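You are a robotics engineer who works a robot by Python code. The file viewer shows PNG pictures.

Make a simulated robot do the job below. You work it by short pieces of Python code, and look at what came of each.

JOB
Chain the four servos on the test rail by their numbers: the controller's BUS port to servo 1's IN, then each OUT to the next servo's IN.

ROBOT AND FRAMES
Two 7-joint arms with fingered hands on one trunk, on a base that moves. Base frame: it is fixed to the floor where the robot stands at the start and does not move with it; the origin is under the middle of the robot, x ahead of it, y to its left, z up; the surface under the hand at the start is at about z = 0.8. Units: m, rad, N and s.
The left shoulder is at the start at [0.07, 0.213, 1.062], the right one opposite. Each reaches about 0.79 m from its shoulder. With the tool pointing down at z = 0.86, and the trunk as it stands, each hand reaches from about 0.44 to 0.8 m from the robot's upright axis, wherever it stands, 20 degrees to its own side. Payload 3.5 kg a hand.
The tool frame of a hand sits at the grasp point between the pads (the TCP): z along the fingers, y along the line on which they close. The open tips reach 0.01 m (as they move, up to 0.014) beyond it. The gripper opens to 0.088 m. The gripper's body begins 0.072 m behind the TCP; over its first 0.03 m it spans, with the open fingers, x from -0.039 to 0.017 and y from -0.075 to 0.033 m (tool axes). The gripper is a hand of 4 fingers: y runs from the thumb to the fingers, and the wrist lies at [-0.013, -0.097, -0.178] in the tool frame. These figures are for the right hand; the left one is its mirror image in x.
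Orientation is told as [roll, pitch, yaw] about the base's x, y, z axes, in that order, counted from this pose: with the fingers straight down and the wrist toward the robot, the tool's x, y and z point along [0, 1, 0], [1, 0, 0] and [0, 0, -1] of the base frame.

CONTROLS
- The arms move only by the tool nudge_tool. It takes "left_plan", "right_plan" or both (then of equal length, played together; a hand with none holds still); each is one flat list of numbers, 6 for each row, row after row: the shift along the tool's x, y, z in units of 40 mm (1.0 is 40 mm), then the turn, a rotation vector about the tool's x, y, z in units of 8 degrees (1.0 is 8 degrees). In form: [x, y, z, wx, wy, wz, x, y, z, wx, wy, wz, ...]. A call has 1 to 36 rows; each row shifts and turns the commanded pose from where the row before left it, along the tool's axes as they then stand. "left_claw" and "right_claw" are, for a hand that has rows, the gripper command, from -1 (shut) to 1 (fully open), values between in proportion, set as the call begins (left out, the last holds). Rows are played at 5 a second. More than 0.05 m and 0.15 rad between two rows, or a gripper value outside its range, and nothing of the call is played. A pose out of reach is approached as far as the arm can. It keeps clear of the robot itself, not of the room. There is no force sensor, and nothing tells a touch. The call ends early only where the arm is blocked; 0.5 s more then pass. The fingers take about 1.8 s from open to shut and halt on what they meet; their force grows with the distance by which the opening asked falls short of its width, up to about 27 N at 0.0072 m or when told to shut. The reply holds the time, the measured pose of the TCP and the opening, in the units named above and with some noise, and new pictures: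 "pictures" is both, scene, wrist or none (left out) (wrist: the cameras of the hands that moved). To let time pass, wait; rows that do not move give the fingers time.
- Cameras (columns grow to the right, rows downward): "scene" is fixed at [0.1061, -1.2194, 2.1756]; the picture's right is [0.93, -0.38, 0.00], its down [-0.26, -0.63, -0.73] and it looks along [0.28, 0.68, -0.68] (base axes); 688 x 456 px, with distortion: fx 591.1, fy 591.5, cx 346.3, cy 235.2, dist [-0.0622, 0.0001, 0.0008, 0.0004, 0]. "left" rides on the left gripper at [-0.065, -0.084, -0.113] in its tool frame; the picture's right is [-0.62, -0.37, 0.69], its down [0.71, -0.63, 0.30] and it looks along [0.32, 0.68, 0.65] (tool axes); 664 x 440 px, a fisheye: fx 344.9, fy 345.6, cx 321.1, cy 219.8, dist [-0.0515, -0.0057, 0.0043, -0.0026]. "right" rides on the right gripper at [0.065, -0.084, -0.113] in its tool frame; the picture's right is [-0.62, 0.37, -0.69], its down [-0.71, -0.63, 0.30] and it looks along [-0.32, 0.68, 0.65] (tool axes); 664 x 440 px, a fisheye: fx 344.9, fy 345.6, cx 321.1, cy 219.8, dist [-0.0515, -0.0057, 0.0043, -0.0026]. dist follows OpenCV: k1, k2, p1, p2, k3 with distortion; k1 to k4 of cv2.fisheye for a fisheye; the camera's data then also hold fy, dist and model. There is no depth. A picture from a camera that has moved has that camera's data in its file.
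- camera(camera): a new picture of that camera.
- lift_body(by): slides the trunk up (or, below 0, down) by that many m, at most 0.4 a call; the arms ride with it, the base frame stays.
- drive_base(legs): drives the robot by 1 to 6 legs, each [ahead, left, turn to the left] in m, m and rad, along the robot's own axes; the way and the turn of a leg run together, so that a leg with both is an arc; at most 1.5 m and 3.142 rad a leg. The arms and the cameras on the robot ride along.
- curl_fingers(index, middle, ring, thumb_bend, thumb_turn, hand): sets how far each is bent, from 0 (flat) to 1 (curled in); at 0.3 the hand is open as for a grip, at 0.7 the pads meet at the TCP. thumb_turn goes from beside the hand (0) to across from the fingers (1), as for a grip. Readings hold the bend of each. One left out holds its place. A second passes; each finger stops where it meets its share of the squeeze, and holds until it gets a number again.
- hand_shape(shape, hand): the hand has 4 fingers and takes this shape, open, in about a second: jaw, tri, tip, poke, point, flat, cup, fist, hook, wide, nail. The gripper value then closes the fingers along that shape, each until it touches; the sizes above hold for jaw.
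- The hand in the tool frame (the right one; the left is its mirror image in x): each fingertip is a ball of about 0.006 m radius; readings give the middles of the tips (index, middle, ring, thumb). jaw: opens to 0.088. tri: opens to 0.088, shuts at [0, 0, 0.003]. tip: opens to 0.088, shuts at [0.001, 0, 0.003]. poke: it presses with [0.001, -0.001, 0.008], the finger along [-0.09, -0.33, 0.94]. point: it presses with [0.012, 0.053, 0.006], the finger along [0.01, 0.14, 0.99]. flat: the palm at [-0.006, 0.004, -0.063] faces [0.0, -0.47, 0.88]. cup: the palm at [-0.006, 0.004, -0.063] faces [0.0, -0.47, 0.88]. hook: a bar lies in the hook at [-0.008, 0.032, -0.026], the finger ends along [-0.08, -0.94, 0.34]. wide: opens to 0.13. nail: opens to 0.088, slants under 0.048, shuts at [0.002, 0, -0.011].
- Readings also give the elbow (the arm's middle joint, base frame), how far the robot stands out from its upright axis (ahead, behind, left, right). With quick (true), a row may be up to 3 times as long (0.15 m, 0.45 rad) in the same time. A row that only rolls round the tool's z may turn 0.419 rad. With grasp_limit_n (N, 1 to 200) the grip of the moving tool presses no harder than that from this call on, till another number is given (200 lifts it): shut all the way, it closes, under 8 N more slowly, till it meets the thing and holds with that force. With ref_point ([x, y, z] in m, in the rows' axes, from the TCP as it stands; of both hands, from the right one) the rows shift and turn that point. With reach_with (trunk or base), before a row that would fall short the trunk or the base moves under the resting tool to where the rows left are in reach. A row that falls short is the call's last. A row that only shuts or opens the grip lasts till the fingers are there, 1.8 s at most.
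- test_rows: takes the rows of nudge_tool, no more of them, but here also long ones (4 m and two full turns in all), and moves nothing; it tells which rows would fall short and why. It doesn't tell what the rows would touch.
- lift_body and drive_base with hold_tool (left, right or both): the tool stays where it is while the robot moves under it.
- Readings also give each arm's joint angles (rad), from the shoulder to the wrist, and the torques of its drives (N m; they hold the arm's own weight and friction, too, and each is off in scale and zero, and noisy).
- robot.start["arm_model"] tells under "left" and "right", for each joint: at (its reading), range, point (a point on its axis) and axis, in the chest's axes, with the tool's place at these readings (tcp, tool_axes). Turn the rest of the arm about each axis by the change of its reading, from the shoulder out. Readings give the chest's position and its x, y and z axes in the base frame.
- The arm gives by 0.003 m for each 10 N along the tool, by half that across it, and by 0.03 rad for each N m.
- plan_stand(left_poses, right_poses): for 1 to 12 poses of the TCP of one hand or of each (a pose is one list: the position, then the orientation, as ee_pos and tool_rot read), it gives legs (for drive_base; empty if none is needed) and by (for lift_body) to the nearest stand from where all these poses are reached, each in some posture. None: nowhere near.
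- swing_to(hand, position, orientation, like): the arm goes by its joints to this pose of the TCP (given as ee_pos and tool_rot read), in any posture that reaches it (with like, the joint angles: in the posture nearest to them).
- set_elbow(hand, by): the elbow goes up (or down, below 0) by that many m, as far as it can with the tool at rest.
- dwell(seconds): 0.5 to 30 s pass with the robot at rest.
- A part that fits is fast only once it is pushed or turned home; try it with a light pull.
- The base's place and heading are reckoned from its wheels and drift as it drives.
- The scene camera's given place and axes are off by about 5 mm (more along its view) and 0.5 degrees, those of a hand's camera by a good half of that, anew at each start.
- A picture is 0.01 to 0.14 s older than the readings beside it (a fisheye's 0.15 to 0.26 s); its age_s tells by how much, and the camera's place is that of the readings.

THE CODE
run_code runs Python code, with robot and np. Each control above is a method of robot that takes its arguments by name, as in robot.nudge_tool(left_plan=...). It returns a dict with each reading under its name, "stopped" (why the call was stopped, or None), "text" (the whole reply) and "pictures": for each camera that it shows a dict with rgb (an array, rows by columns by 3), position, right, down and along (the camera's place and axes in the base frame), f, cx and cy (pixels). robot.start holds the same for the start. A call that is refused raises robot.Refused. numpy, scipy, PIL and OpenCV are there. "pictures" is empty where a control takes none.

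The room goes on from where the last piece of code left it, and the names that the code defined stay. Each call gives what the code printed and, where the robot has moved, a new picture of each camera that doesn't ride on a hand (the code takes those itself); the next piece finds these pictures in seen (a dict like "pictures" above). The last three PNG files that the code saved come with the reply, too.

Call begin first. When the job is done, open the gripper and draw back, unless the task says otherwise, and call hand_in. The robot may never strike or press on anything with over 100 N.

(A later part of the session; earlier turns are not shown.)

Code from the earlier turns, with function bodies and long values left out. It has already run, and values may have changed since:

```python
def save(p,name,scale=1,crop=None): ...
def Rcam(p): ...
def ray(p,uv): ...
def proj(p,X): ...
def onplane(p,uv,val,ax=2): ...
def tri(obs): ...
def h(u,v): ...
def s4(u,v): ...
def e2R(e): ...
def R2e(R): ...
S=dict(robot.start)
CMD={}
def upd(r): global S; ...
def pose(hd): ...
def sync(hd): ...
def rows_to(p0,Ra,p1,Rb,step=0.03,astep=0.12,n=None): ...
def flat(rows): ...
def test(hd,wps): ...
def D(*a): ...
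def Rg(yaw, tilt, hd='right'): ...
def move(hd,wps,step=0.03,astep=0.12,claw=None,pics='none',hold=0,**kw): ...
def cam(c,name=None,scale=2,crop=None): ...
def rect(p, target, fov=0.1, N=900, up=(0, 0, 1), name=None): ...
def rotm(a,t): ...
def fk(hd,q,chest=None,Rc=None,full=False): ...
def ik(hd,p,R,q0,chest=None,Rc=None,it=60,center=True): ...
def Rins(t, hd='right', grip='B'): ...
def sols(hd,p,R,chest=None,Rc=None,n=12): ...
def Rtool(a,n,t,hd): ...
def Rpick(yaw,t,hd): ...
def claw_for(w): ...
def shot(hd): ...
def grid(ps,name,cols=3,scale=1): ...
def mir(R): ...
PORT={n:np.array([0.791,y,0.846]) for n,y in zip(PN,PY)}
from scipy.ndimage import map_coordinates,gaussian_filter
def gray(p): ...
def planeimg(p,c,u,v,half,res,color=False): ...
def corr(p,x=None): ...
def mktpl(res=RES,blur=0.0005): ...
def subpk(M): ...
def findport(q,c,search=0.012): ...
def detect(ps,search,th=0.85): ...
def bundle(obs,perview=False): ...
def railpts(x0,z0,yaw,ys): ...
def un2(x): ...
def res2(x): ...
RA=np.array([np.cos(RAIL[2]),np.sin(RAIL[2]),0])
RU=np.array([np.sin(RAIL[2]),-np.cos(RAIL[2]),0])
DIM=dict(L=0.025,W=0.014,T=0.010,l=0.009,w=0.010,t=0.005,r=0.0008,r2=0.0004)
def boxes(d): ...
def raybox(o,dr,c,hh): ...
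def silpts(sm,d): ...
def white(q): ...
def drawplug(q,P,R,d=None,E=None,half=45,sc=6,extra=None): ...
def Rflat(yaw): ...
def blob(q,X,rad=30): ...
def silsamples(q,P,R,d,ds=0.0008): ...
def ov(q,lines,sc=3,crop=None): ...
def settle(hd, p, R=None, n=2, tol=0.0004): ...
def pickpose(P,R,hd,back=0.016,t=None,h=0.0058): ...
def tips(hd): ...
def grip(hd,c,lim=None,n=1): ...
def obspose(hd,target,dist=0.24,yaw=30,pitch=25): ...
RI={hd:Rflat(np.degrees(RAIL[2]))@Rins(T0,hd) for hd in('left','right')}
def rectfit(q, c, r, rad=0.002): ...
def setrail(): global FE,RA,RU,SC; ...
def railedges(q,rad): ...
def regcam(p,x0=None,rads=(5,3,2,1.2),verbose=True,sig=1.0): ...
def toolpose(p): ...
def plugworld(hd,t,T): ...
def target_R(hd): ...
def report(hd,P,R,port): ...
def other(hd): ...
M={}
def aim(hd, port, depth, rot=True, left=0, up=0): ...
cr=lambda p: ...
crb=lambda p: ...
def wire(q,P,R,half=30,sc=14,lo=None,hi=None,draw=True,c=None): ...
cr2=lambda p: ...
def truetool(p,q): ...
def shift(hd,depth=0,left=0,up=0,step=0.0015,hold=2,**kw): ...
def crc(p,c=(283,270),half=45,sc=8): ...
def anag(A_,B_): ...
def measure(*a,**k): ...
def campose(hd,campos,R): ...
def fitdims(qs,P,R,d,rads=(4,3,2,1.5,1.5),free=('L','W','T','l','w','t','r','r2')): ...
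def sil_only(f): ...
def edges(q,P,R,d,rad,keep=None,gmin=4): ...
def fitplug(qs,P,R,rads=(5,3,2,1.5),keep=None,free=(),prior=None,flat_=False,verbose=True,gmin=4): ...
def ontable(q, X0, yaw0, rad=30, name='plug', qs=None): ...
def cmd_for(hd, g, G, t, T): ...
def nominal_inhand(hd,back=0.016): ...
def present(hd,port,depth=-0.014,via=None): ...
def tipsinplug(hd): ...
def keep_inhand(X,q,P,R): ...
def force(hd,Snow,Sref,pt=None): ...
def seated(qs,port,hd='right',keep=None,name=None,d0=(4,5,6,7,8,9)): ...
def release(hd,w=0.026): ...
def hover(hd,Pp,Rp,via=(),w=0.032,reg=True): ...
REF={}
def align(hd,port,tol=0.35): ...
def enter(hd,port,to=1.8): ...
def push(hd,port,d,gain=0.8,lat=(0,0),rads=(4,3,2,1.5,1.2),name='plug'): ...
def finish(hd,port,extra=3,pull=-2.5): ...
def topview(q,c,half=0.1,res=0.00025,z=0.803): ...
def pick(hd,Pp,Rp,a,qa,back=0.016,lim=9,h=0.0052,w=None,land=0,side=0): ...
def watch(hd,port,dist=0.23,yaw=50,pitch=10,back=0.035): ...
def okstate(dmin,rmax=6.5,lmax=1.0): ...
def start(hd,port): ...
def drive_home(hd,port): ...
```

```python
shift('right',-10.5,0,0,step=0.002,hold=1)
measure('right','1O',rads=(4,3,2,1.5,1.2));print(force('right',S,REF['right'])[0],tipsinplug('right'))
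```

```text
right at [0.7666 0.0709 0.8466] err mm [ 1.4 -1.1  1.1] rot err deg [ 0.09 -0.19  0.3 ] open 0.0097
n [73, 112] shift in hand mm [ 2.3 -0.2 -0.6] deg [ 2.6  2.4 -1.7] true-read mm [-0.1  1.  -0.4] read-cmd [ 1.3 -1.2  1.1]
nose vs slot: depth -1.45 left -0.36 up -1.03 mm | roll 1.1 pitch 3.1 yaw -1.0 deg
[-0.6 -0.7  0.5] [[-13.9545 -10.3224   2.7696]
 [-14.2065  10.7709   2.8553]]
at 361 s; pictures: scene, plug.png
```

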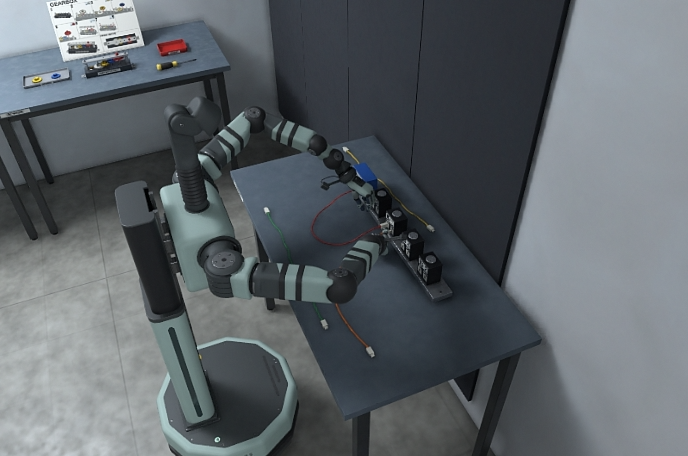

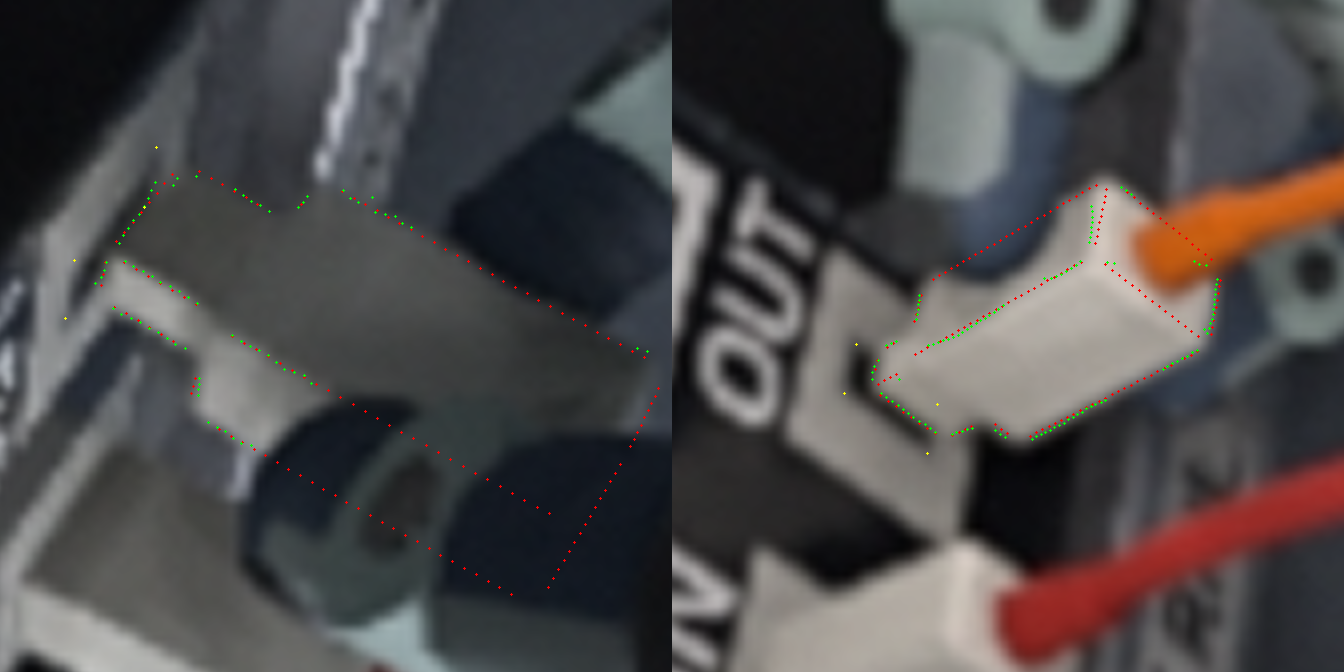

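```python
TL,TU=-0.1,0.35
def approach(hd,port,tl=None,tu=None,tol=0.25):
    tl=TL if tl is None else tl;tu=TU if tu is None else tu
    for trial in range(3):
        c,C=aim(hd,port,-0.0035,rot=np.abs(M['rv']).max()>1.5,left=tl*1e-3,up=tu*1e-3)
        move(hd,[(c-0.003*RA,C),(c,C)],step=0.0015,astep=0.015,hold=0)
        for dep in (-2.0,-0.6,None):
            e,rv=measure(hd,port,rads=(3,2,1.5,1.2),name='p1');dl,du=tl+e@RU*1e3,tu-e[2]*1e3;d=e@RA*1e3
            if dep==-2.0: REF[hd]=M['a']['S']
            if d>-1.3 and np.hypot(dl,du)<tol*1.4 and np.abs(rv).max()<3.5: return True
            if dep is None: break
            shift(hd,max(dep-d,0.4),dl,du,step=0.001,hold=0)
    return False
print(approach('right','1O'))
```

```text
right at [0.7642 0.0711 0.8464] err mm [ 1.  -0.8  0.7] rot err deg [0.1 0.  0.1] open 0.0102
n [73, 126] shift in hand mm [-0.2  0.5  0.7] deg [-3.1 -2.8  0.9] true-read mm [ 0.   0.5 -0.4] read-cmd [ 1.1 -0.8  0.8]
nose vs slot: depth -3.76 left 0.39 up 1.07 mm | roll -3.1 pitch -2.7 yaw 0.6 deg
right at [0.7655 0.0712 0.8461] err mm [ 0.5 -0.2  1.1] rot err deg [0.1  0.   0.04] open 0.0102
n [68, 118] shift in hand mm [ 0.2 -0.1 -0. ] deg [ 0.9 -0.2 -0.1] true-read mm [ 0.6  0.3 -1. ] read-cmd [ 0.4 -0.1  1. ]
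nose vs slot: depth -1.88 left 0.25 up -0.05 mm | roll -2.2 pitch -3.0 yaw 0.5 deg
right at [0.768  0.0705 0.8454] err mm [ 1.8 -0.6  0. ] rot err deg [0.1  0.01 0.15] open 0.0108
n [66, 119] shift in hand mm [-0.4  0.2 -0.2] deg [0.4 1.1 1.5] true-read mm [-0.4  0.5 -0.1] read-cmd [ 1.8 -0.6  0. ]
nose vs slot: depth -0.71 left -0.01 up -0.12 mm | roll -1.8 pitch -1.9 yaw 2.0 deg
right at [0.7633 0.0718 0.846 ] err mm [ 0.   0.1 -0.4] rot err deg [-0.14 -0.3   0.23] open 0.0108
n [73, 112] shift in hand mm [ 0.2 -0.4  0.1] deg [-0.6 -0.4 -1.3] true-read mm [ 0.8 -0.2  0.9] read-cmd [-0.1  0.2 -0.4]
nose vs slot: depth -3.94 left -0.62 up 1.16 mm | roll -0.8 pitch -0.6 yaw -1.2 deg
right at [0.7666 0.0727 0.8461] err mm [1.4 0.4 0.5] rot err deg [-0.15 -0.29  0.35] open 0.0108
n [76, 119] shift in hand mm [ 0.2  0.1 -0. ] deg [ 0.3 -0.1 -0.3] true-read mm [-0.5 -0.8 -0. ] read-cmd [1.3 0.4 0.5]
nose vs slot: depth -1.75 left -0.42 up 0.33 mm | roll -0.5 pitch -0.7 yaw -1.6 deg
right at [0.7672 0.0722 0.8458] err mm [ 0.8 -0.4  0.1] rot err deg [-0.2  -0.32  0.23] open 0.0108
n [72, 122] shift in hand mm [-0.4  0.1  0.2] deg [-0.2 -0.3  0.1] true-read mm [ 0.   0.3 -0.2] read-cmd [ 0.8 -0.5 -0.1]
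nose vs slot: depth -0.87 left 0.17 up -0.12 mm | roll -0.7 pitch -1.1 yaw -1.4 deg
right at [0.7651 0.0717 0.8463] err mm [ 1.4 -0.6  0.2] rot err deg [ 0.26 -0.27  0.18] open 0.0109
n [76, 122] shift in hand mm [ 0.1 -0.  -0.2] deg [0.1 0.4 0.4] true-read mm [-0.4  0.2  0.1] read-cmd [ 1.5 -0.6  0.2]
nose vs slot: depth -3.21 left -0.28 up 0.70 mm | roll -0.1 pitch -0.7 yaw -1.1 deg
right at [0.7663 0.0715 0.8457] err mm [ 1.4 -1.  -0.1] rot err deg [ 0.14 -0.27  0.01] open 0.0109
n [72, 117] shift in hand mm [ 0.3 -0.1  0. ] deg [ 0.  -0.3 -0.2] true-read mm [-0.5  0.5  0.6] read-cmd [ 1.5 -1.1  0. ]
nose vs slot: depth -1.82 left -0.37 up 0.78 mm | roll -0.1 pitch -1.0 yaw -1.3 deg
right at [0.7673 0.072  0.8458] err mm [ 1.1 -0.8  0.5] rot err deg [ 0.26 -0.26  0.24] open 0.0109
n [73, 121] shift in hand mm [-0.4 -0.  -0.1] deg [-0.2  0.7 -0.5] true-read mm [-0.   0.2 -0.3] read-cmd [ 1.  -0.7  0.7]
nose vs slot: depth -0.93 left -0.10 up -0.09 mm | roll -0.4 pitch -0.3 yaw -1.8 deg
False
at 375 s; pictures: scene, p1.png
```

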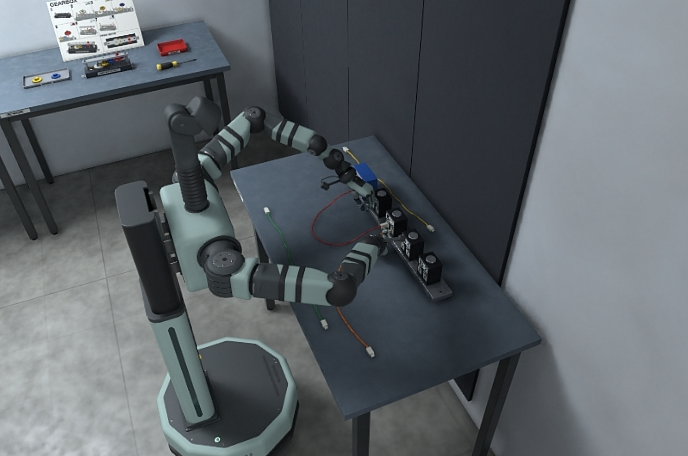

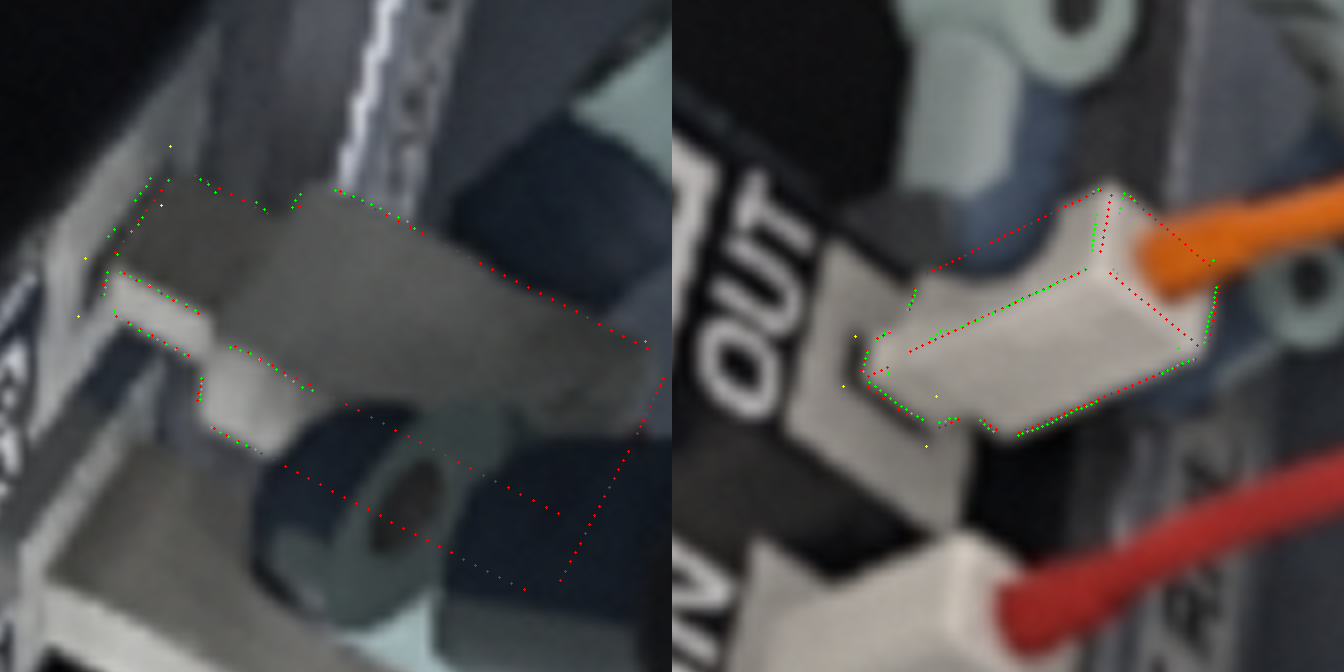

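```python
shift('right',2.5,-0.15,0.4,step=0.001,hold=0)
measure('right','1O',rads=(3,2,1.5,1.2));print(force('right',S,REF['right'])[0])
push('right','1O',2,gain=0.5,name='p1')
push('right','1O',2.5,gain=0.5)
```

```text
right at [0.7679 0.0724 0.8462] err mm [-0.8 -0.3  0.5] rot err deg [ 0.15 -0.29  0.12] open 0.0109
n [56, 107] shift in hand mm [-0.2  0.3 -0.2] deg [-0.1  0.2  1.2] true-read mm [ 0.4 -0.1 -0.3] read-cmd [-0.7 -0.3  0.6]
nose vs slot: depth 0.14 left 0.38 up -0.04 mm | roll -0.4 pitch -0.1 yaw -0.5 deg
[ 1.  -0.5  0.6]
right at [0.7692 0.0721 0.8458] err mm [-1.5 -0.5  0. ] rot err deg [ 0.31 -0.24  0.29] open 0.0095
n [45, 101] shift in hand mm [-0.2 -0.6 -0.1] deg [ 0.5  0.2 -1.4] true-read mm [0.5 0.8 0.4] read-cmd [-1.5 -0.4  0. ]
nose vs slot: depth 1.18 left 0.26 up 0.04 mm | roll 0.0 pitch 0.1 yaw -1.8 deg
force [3.2 0.2 0.1] tips [[-12.8, -10.5, 2.8], [-12.5, 10.4, 3.5]]
right at [0.7703 0.0725 0.8454] err mm [-2.9  0.2 -0.3] rot err deg [ 0.25 -0.21  0.35] open 0.0097
n [48, 97] shift in hand mm [-0.6  0.4 -0.1] deg [-0.4 -0.6  2. ] true-read mm [ 0.1 -0.1  0.8] read-cmd [-2.8  0.1 -0.3]
nose vs slot: depth 1.30 left 0.26 up 0.02 mm | roll -0.4 pitch -0.4 yaw 0.2 deg
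force [5.1 0.4 0.1] tips [[-12.4, -10.3, 2.7], [-12.6, 10.9, 3.0]]
at 379 s; pictures: scene, p1.png, plug.png
```

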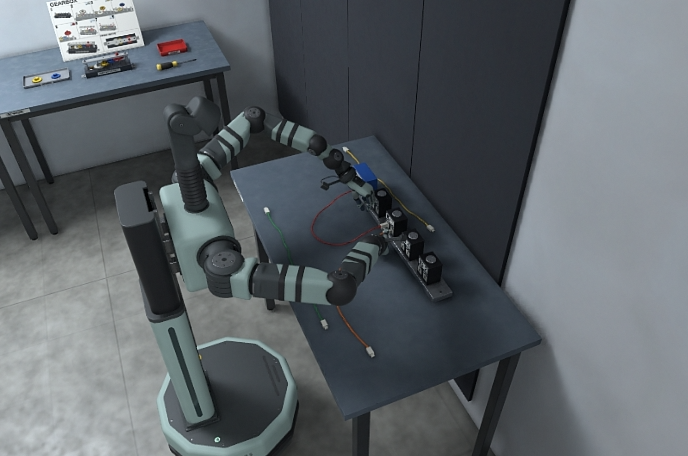

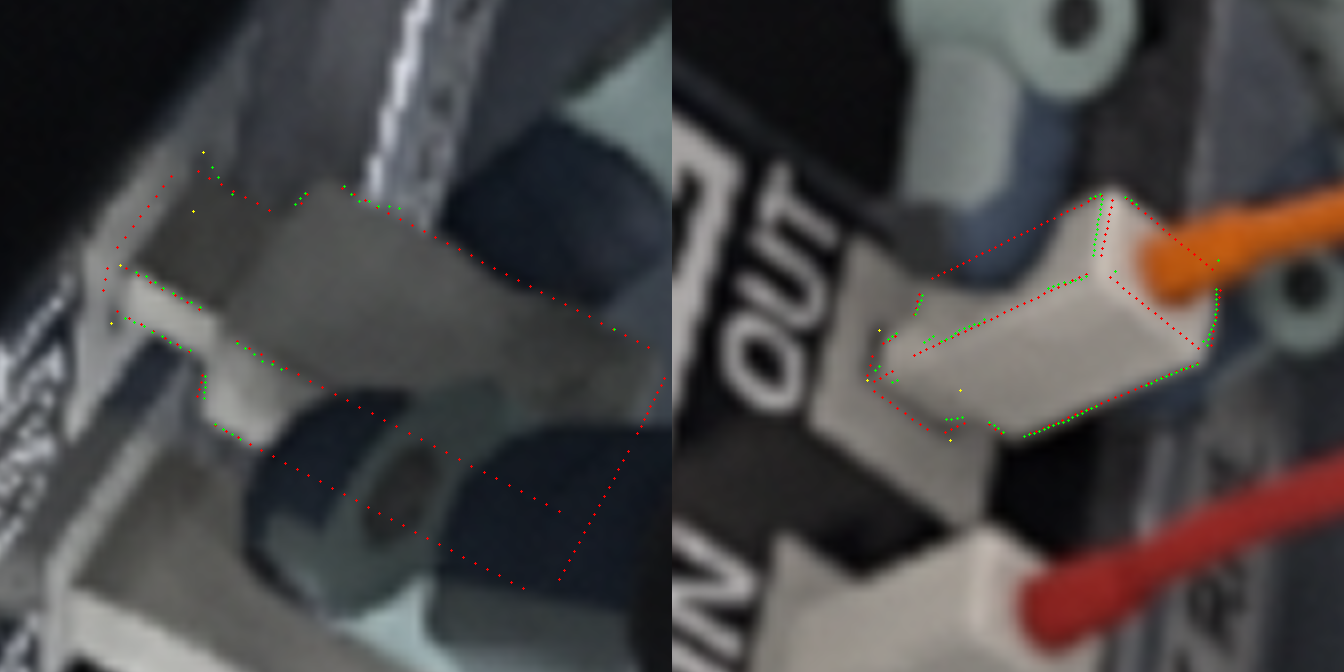

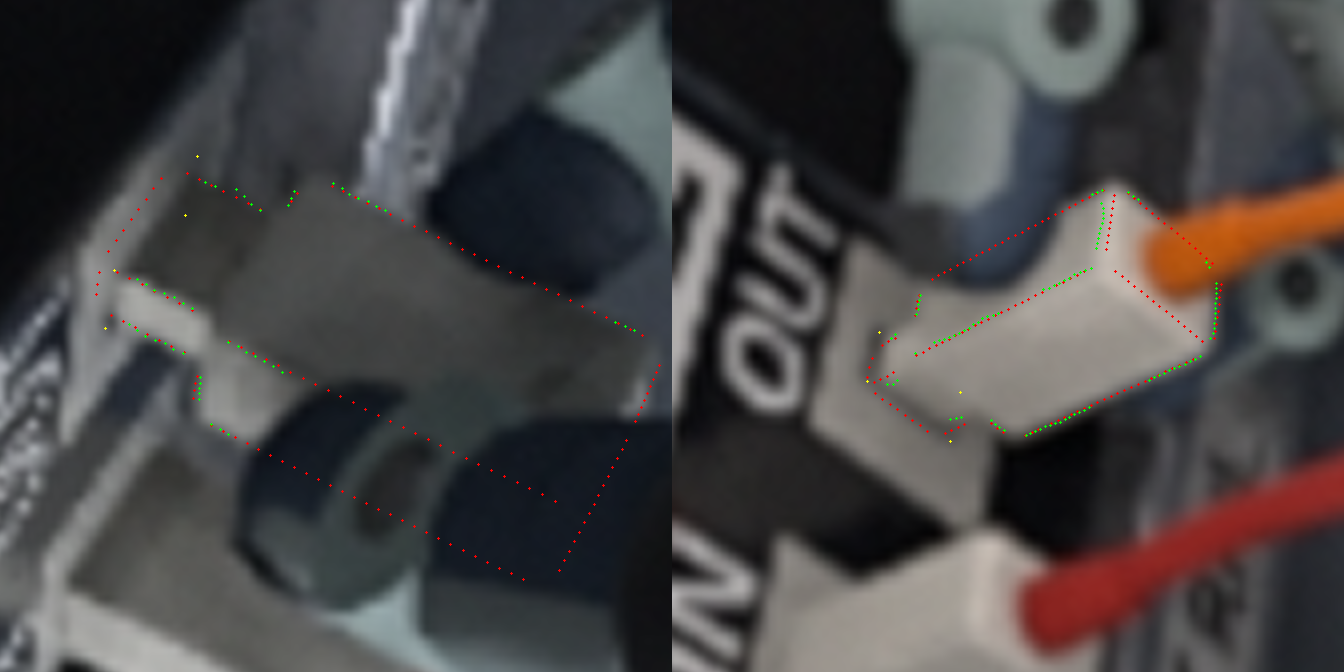

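```python
push('right','1O',2.5,gain=0.5,name='p1')
grip('right',-1,14,1)
push('right','1O',3.5,gain=0.5)
```

```text
right at [0.7727 0.0722 0.8462] err mm [-3.  -0.1  0.4] rot err deg [ 0.18 -0.18  0.4 ] open 0.0097
n [43, 96] shift in hand mm [-0.9  0.2  0.5] deg [-0.7 -2.5 -1.1] true-read mm [ 0.3  0.  -0.6] read-cmd [-3.1 -0.1  0.4]
nose vs slot: depth 2.79 left 0.28 up 0.19 mm | roll -1.2 pitch -2.9 yaw -0.8 deg
force [7.4 0.3 0.3] tips [[-11.8, -10.3, 3.0], [-12.5, 11.2, 2.8]]
open 0.01 [0.0006, 0.0111, 0.003] [0.0009, -0.0094, 0.0024] [0.7727 0.0723 0.8464]
right at [0.7746 0.0722 0.8458] err mm [-4.6 -0.  -0.6] rot err deg [ 0.22 -0.09  0.57] open 0.01
n [30, 79] shift in hand mm [-0.2  0.1 -0.2] deg [0.8 0.6 3.6] true-read mm [-0.3  0.   0.1] read-cmd [-4.4 -0.4 -0.5]
nose vs slot: depth 4.21 left 0.49 up 0.30 mm | roll -0.3 pitch -2.2 yaw 3.0 deg
force [9.6 0.2 1.2] tips [[-11.7, -10.3, 2.6], [-11.1, 10.2, 2.3]]
at 383 s; pictures: scene, p1.png, plug.png
```

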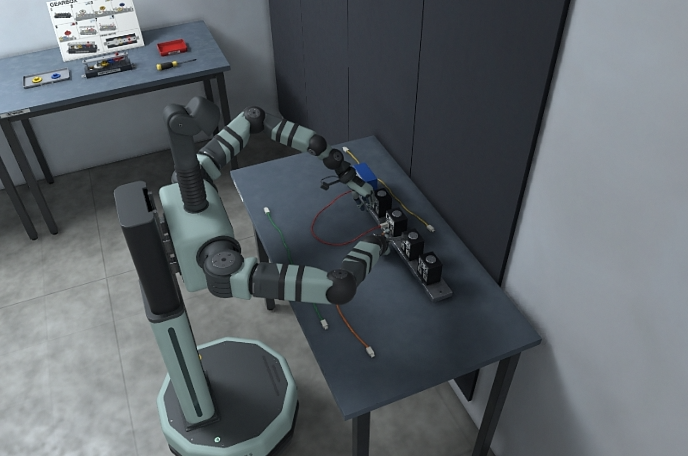

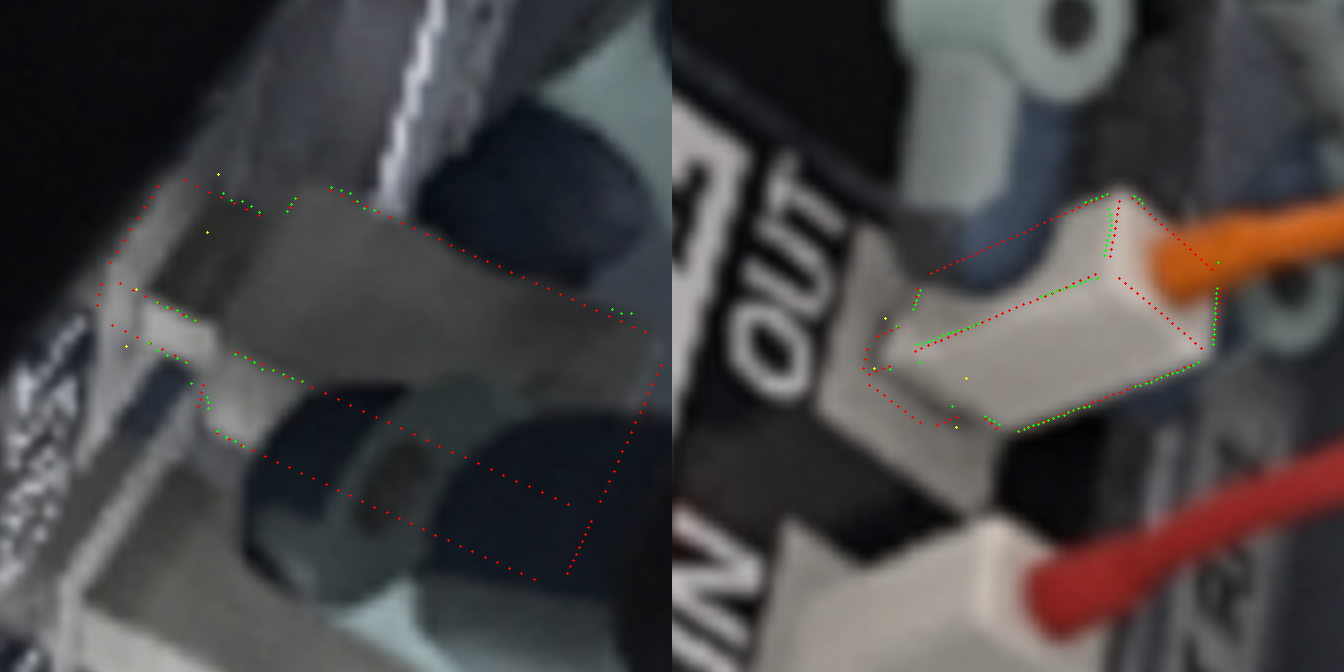

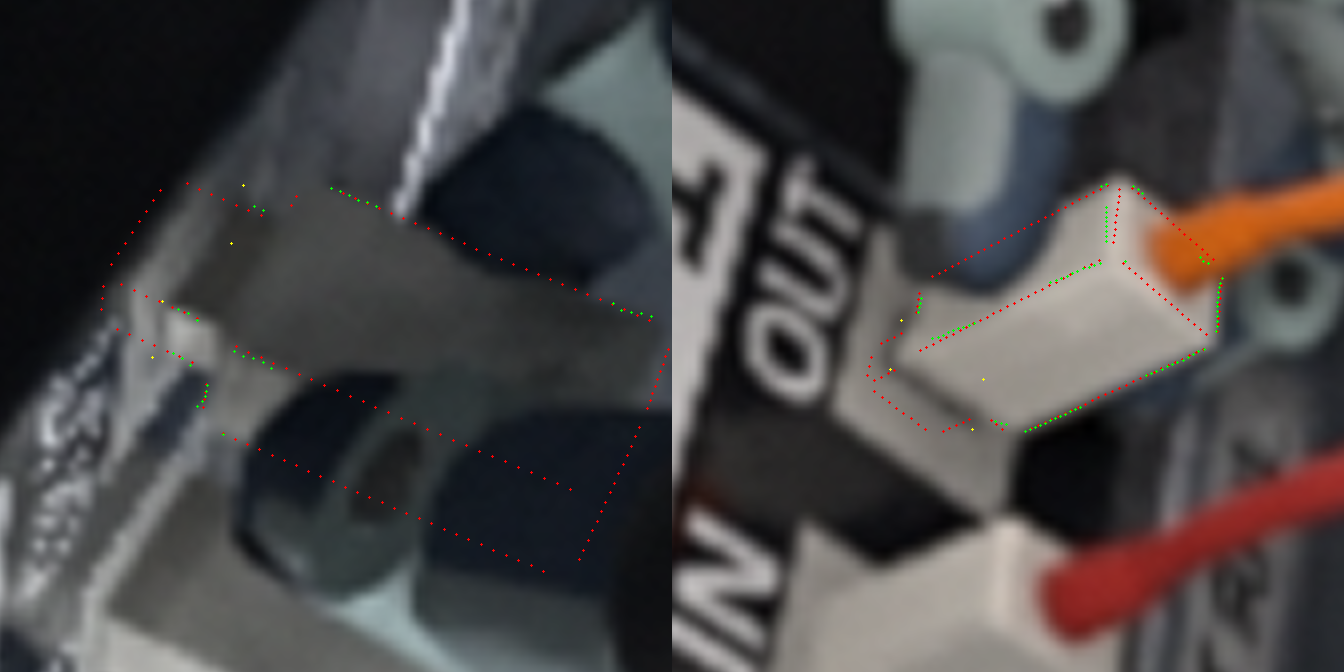

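```python
for k in range(3):
    push('right','1O',3.5,gain=0.5,name='p1')
    if M['e']@RA>0.0072 or M['F'][0]>16: break
if M['e']@RA>0.0072: finish('right','1O',extra=float(np.clip((13-M['F'][0])/1.8,0.5,3.5)))
```

```text
right at [0.7773 0.0722 0.8456] err mm [-5.4 -0.6 -1.2] rot err deg [ 0.28 -0.1   0.4 ] open 0.01
n [12, 74] shift in hand mm [ 0.4 -0.5  0. ] deg [ 1.1  0.9 -1.9] true-read mm [0.5 0.5 0.7] read-cmd [-5.3 -0.6 -1.2]
nose vs slot: depth 7.93 left 0.45 up 0.60 mm | roll 0.8 pitch -1.4 yaw 1.0 deg
force [9.1 0.8 0.4] tips [[-11.8, -10.5, 2.6], [-11.5, 10.0, 1.9]]
right at [0.7782 0.0726 0.846 ] err mm [-6.6 -0.3 -0.8] rot err deg [ 0.17 -0.12  0.75] open 0.01
home force [13.4  1.4 -1.1]
1O seated depth 5.72 of 8 rot [0.  0.1 0.1] score 36
right at [0.777  0.0726 0.8468] err mm [-2.8 -0.2 -0. ] rot err deg [ 0.25 -0.21  0.41] open 0.0099
  F [ 6.7  0.4 -0.1]
right at [0.7757 0.0723 0.8466] err mm [ 0.1 -0.5 -0.2] rot err deg [ 0.27 -0.3   0.12] open 0.0081
  F [-2.1 -0.7  1.3]
right at [0.7755 0.0726 0.8466] err mm [ 0.9 -0.2 -0.2] rot err deg [ 0.27 -0.3   0.12] open 0.0084
  F [-1.7  1.   0.5]
right at [0.7747 0.0722 0.8478] err mm [ 1.1 -0.5  1. ] rot err deg [ 0.33 -0.31  0.07] open 0.0092
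  F [-4.6 -0.1  1.1]
pull force [-4.   0.2  0.8]
1O seated depth 8.47 of 8 rot [ 0.1 -0.1 -0.1] score 34
right at [0.7756 0.0719 0.8456] err mm [-0.7 -0.9 -1.2] rot err deg [ 0.31 -0.23  0.18] open 0.0088
open 0.0236 [0.0001, 0.0197, 0.004] [0.0003, -0.0207, 0.0026] [0.777  0.073  0.8468]
right at [0.7613 0.0522 0.8473] err mm [-0.9 -0.  -0.6] rot err deg [ 0.33 -0.29  0.24] open 0.0236
right at [0.7471 0.0314 0.8881] err mm [-0.9 -0.2 -0.8] rot err deg [ 0.33 -0.29  0.12] open 0.0236
1O seated depth 6.52 of 8 rot [ 0.2  0.4 -0.9] score 127
at 396 s; pictures: scene, p1.png, plug.png, a.png
```

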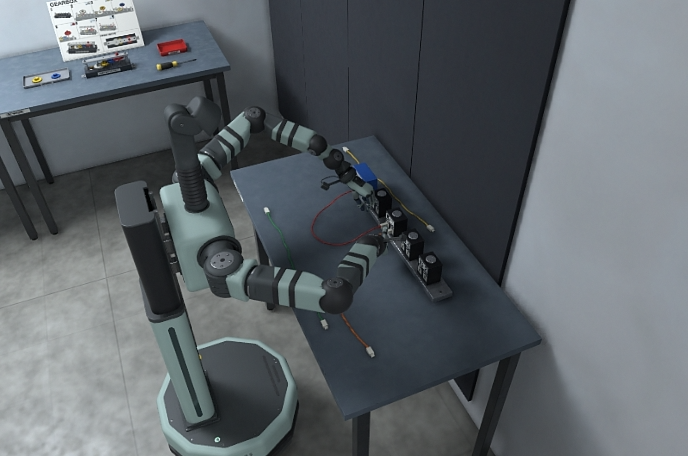

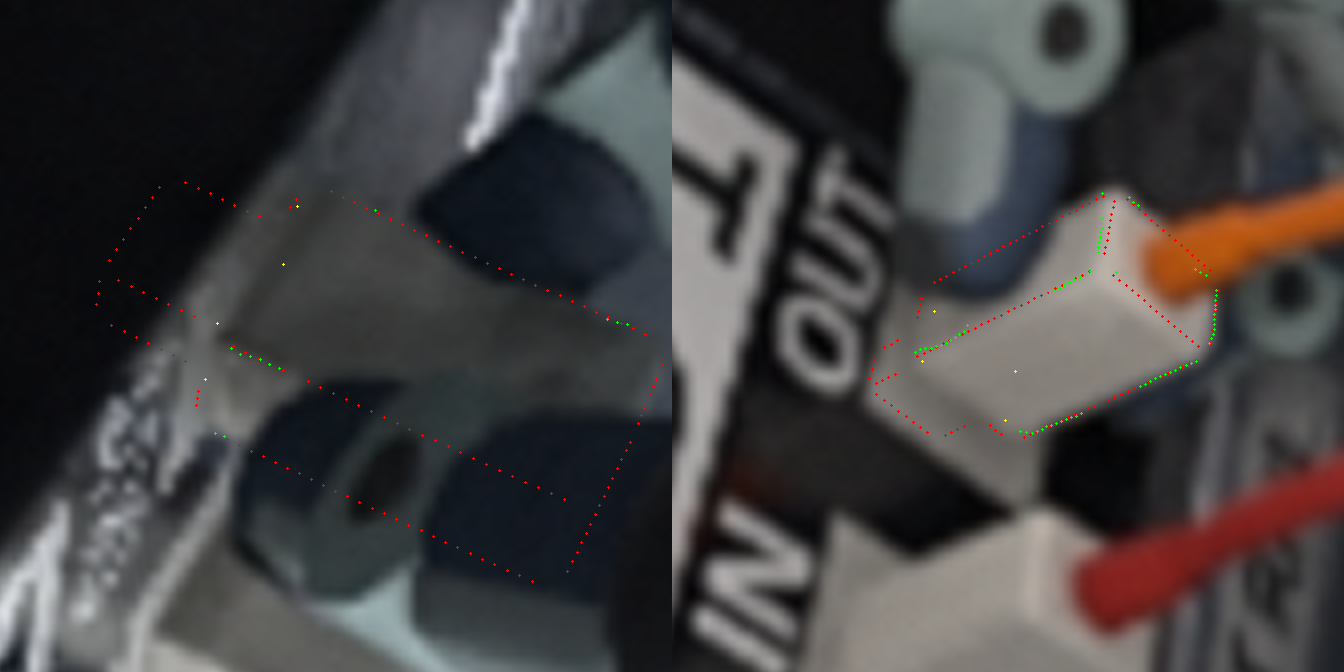

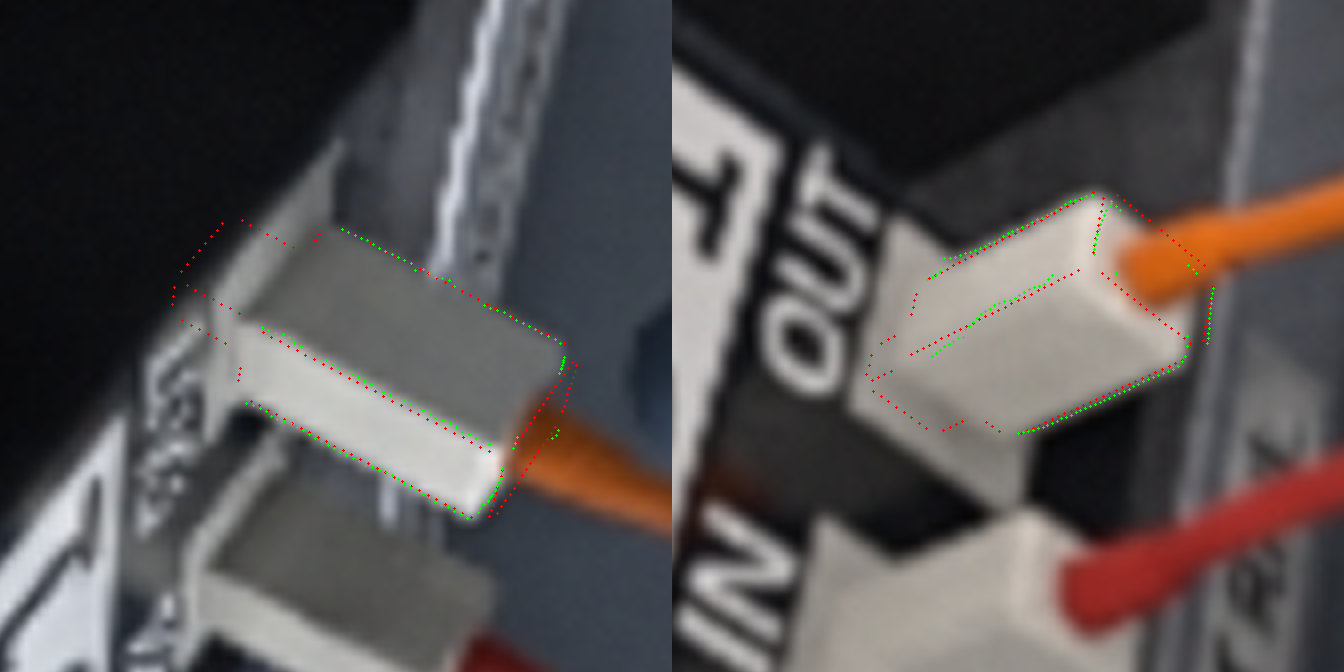

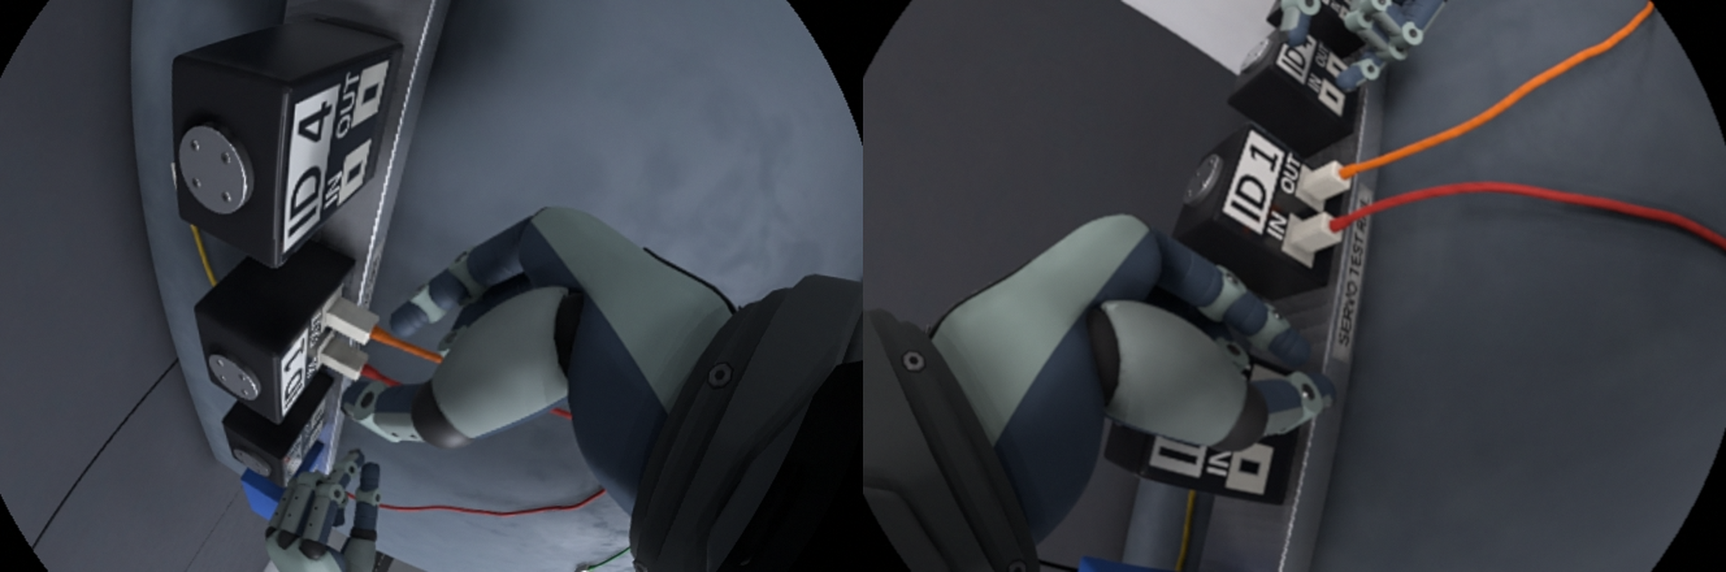

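```python
def check(qs,port,name=None):
    R_=target_R('right');ds=np.arange(3,9.6,0.1);sc=np.zeros(len(ds))
    for q in qs:
        P=PORT[port]+[0,0,0.0002];sm=silsamples(q,P,R_,DIM,0.0005);X=silpts(sm,DIM)
        m=(sm[:,7]==0)&(X[:,0]<-DIM['L']+0.0009)&((np.abs(X[:,1])>0.0042)|(np.argmin(np.abs(sm[:,1:4]),1)==2));sm=sm[m];X=X[m]
        if not len(X): continue
        for i,dd in enumerate(ds):
            Pd=P+(dd*1e-3-DIM['l'])*RA;f=lambda o:map_coordinates(white(q),proj(q,(X+o*sm[:,4:7])@R_.T+Pd).T[::-1],order=1)
            sc[i]+=(f(-0.0005)-f(0.0005)).mean()
    dep=ds[np.argmax(sc)];print(port,'depth by rear edges %.1f'%dep,'score %.0f'%sc.max())
    ims=[drawplug(q,PORT[port]+[0,0,0.0002]-0.0002*RA,R_,half=42,sc=8) for q in qs]
    if name: grid(ims,name,len(ims))
    return dep,ims
a=shot('right');b=shot('left');qa,qb=regcam(a),regcam(b)
check([qa],'1O');check([qb],'1O');check([qa],'1I');check([qb],'1I');check([qa,qb],'1O','plug');
```

```text
right reg n 243 210 med 0.14 dx mm [-1.2 -0.6  0. ] mrad [-0.6  1.1  1.4] rects [4, 5, 6, 9, 10, 11]
left reg n 278 276 med 0.08 dx mm [-0.5  1.  -1.5] mrad [-1.   0.8  1.3] rects [1, 2, 3, 4, 5, 6, 9, 10, 11]
1O depth by rear edges 8.0 score 34
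1O depth by rear edges 8.8 score 38
1I depth by rear edges 7.9 score 31
1I depth by rear edges 8.7 score 35
1O depth by rear edges 8.4 score 66
at 397 s; pictures: scene, plug.png
```

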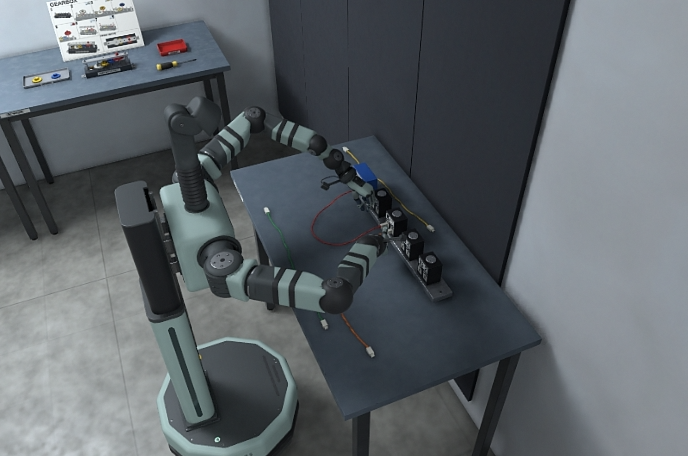

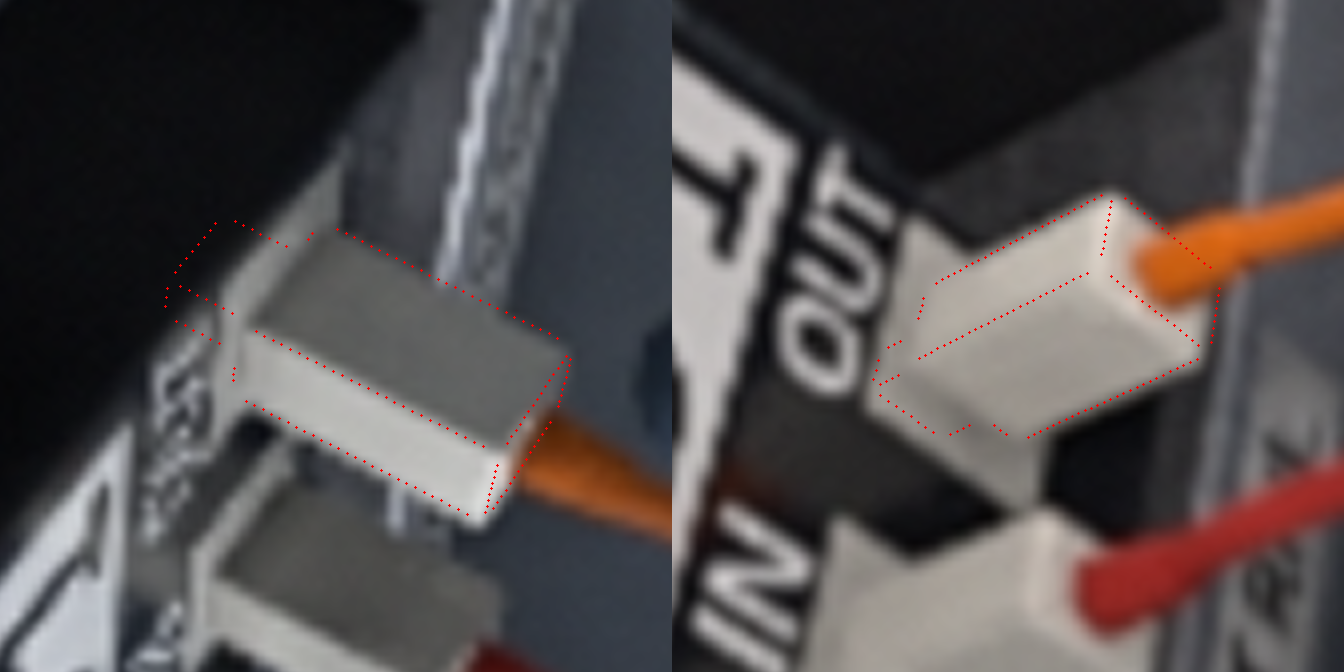

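```python
c,C=CMD['left'];move('left',[(c+[-0.04,0.02,0.10],C),([0.62,0.36,1.02],e2R(D(0,0,-20)))])
c,C=CMD['right'];move('right',[(c+[-0.03,-0.02,0.07],C),([0.62,-0.08,0.97],Rpick(90,35,'right')),([0.58,-0.24,0.97],e2R(D(0,0,10)))])
a=shot('right');save(a,'a',2);qa=regcam(a)
def margin(hd,p,R,base,z=1.062,n=6):
    s_=sols(hd,p,R,[base[0],base[1],z],n=n)
    return round(s_[0][1],2) if s_ else None
for base in ((0.14,-0.1),(0.05,-0.1)):
    print('base',base)
    print(' L green R',margin('left',[0.46,-0.17,0.808],Rpick(-90,35,'left'),base),'L orange R',margin('left',[0.55,-0.32,0.808],Rpick(-85,35,'left'),base))
    for yaw in (-90,-45,-20,0,30):
        print(' yaw',yaw,'R at green R',margin('right',[0.46,-0.17,0.808],Rpick(yaw,35,'right'),base),'R',margin('right',[0.62,-0.23,0.808],Rpick(yaw,35,'right'),base),'L',margin('left',[0.62,-0.23,0.808],Rpick(yaw,35,'left'),base))
```

```text
left at [0.6198 0.3612 1.0201] err mm [-0.2  1.2  0.1] rot err deg [-0.06 -0.16 -0.51] open 0.0075
right at [ 0.5812 -0.2417  0.9698] err mm [ 1.2 -1.7 -0.2] rot err deg [ 0.18 -0.03  0.37] open 0.0237
right reg n 264 262 med 0.07 dx mm [-0.8  0.8 -0.7] mrad [-0.2 -1.3 -1.3] rects [5, 6, 7, 8, 11, 12]
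base (0.14, -0.1)
 L green R 0.09 L orange R 0.29
 yaw -90 R at green R None R 0.06 L 0.61
 yaw -45 R at green R None R None L 0.18
 yaw -20 R at green R None R None L None
 yaw 0 R at green R None R 0.09 L None
 yaw 30 R at green R None R 0.28 L None
base (0.05, -0.1)
 L green R 0.34 L orange R 0.24
 yaw -90 R at green R None R None L 0.57
 yaw -45 R at green R None R None L 0.28
 yaw -20 R at green R None R None L 0.04
 yaw 0 R at green R None R 0.12 L None
 yaw 30 R at green R 0.0 R 0.44 L None
at 407 s; pictures: scene, a.png
```

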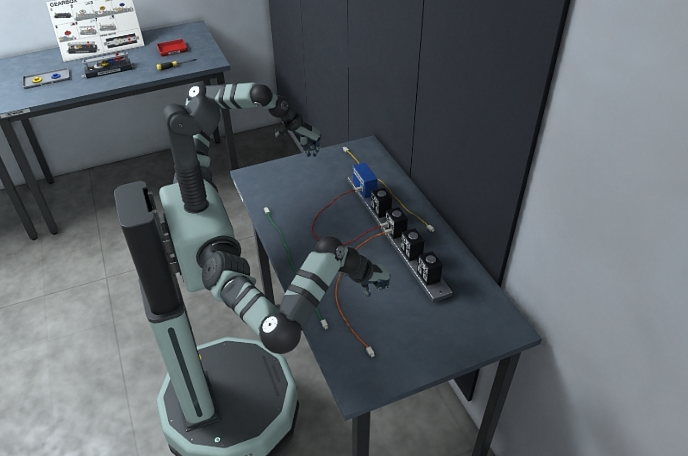

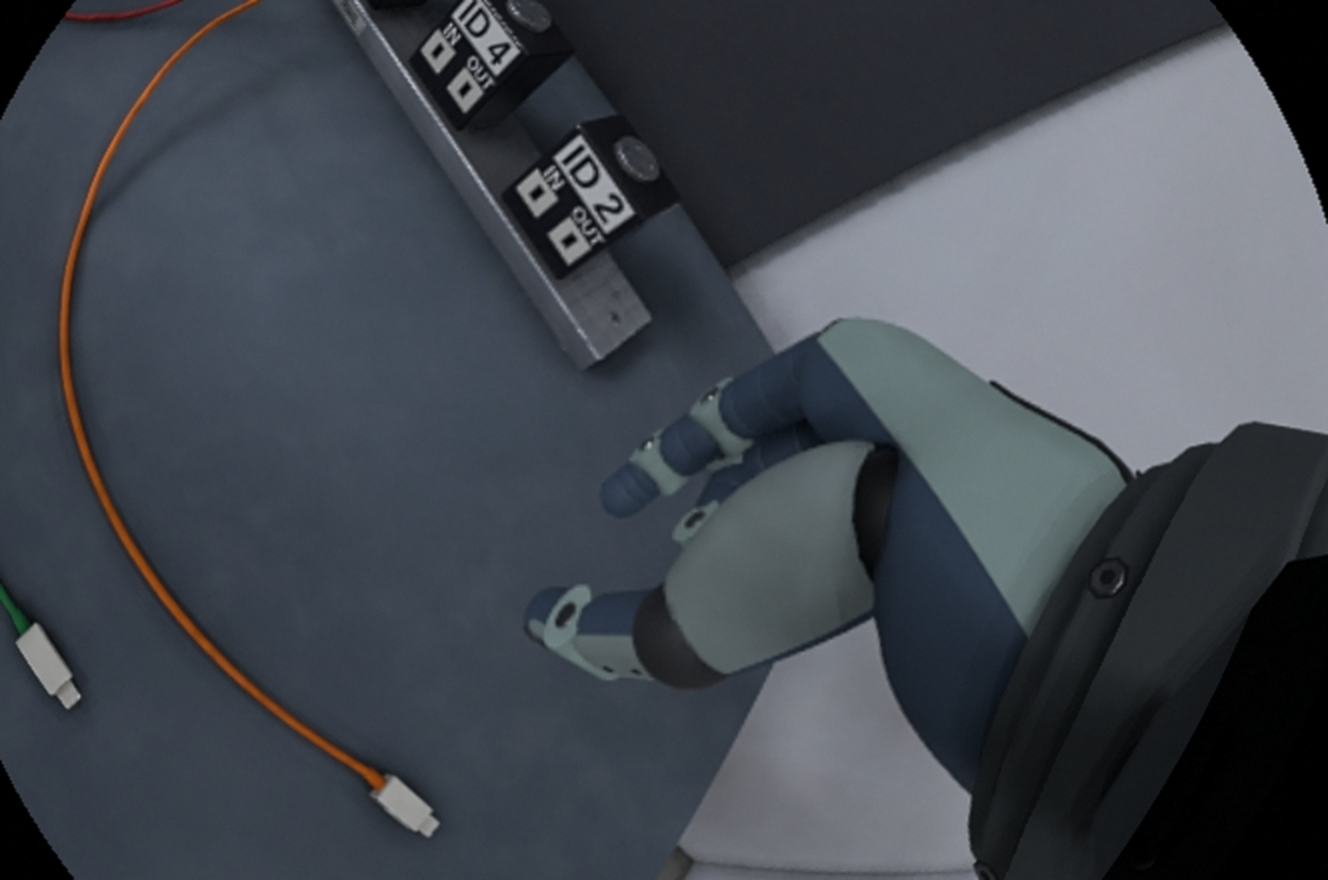

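```python
Po,Ro=ontable(qa,onplane(qa,h(405,805),0.807),-70,name=None)
Pg,Rg_=ontable(qa,onplane(qa,h(48,665),0.807),-90,name=None)
for base in ((0.10,-0.08),(0.10,-0.15),(0.13,-0.08),(0.13,-0.15)):
  for z in (1.062,1.12):
    print(base,z,[margin('left',*pickpose(Pg,Rg_,'left'),base,z),margin('left',*pickpose(Po,Ro,'left'),base,z),margin('left',PORT['2O']-0.012*RA,RI['left'],base,z),margin('left',PORT['2I']-0.012*RA,RI['left'],base,z),margin('right',*obspose('right',PORT['2O']-0.035*RA,0.23,50,10),base,z)])
```

```text
plug [ 0.5397 -0.3251  0.8052] yaw -86.5 score 104 med 0.25
plug [ 0.4552 -0.1837  0.8052] yaw -89.0 score 114 med 0.15
(0.1, -0.08) 1.062 [None, np.float64(0.24), np.float64(0.52), np.float64(0.71), np.float64(0.93)]
(0.1, -0.08) 1.12 [np.float64(0.33), np.float64(0.33), np.float64(0.56), np.float64(0.66), np.float64(0.95)]
(0.1, -0.15) 1.062 [np.float64(0.06), np.float64(0.44), np.float64(0.68), np.float64(0.76), np.float64(0.86)]
(0.1, -0.15) 1.12 [np.float64(0.17), np.float64(0.55), np.float64(0.75), np.float64(0.83), None]
(0.13, -0.08) 1.062 [np.float64(0.15), np.float64(0.25), np.float64(0.7), np.float64(0.8), np.float64(0.81)]
(0.13, -0.08) 1.12 [np.float64(0.28), np.float64(0.32), np.float64(0.65), np.float64(0.71), np.float64(0.78)]
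(0.13, -0.15) 1.062 [None, np.float64(0.41), np.float64(0.89), np.float64(0.96), np.float64(0.75)]
(0.13, -0.15) 1.12 [np.float64(0.1), np.float64(0.56), np.float64(0.75), np.float64(0.74), np.float64(0.73)]
at 407 s; pictures: none, as the robot has not moved
```

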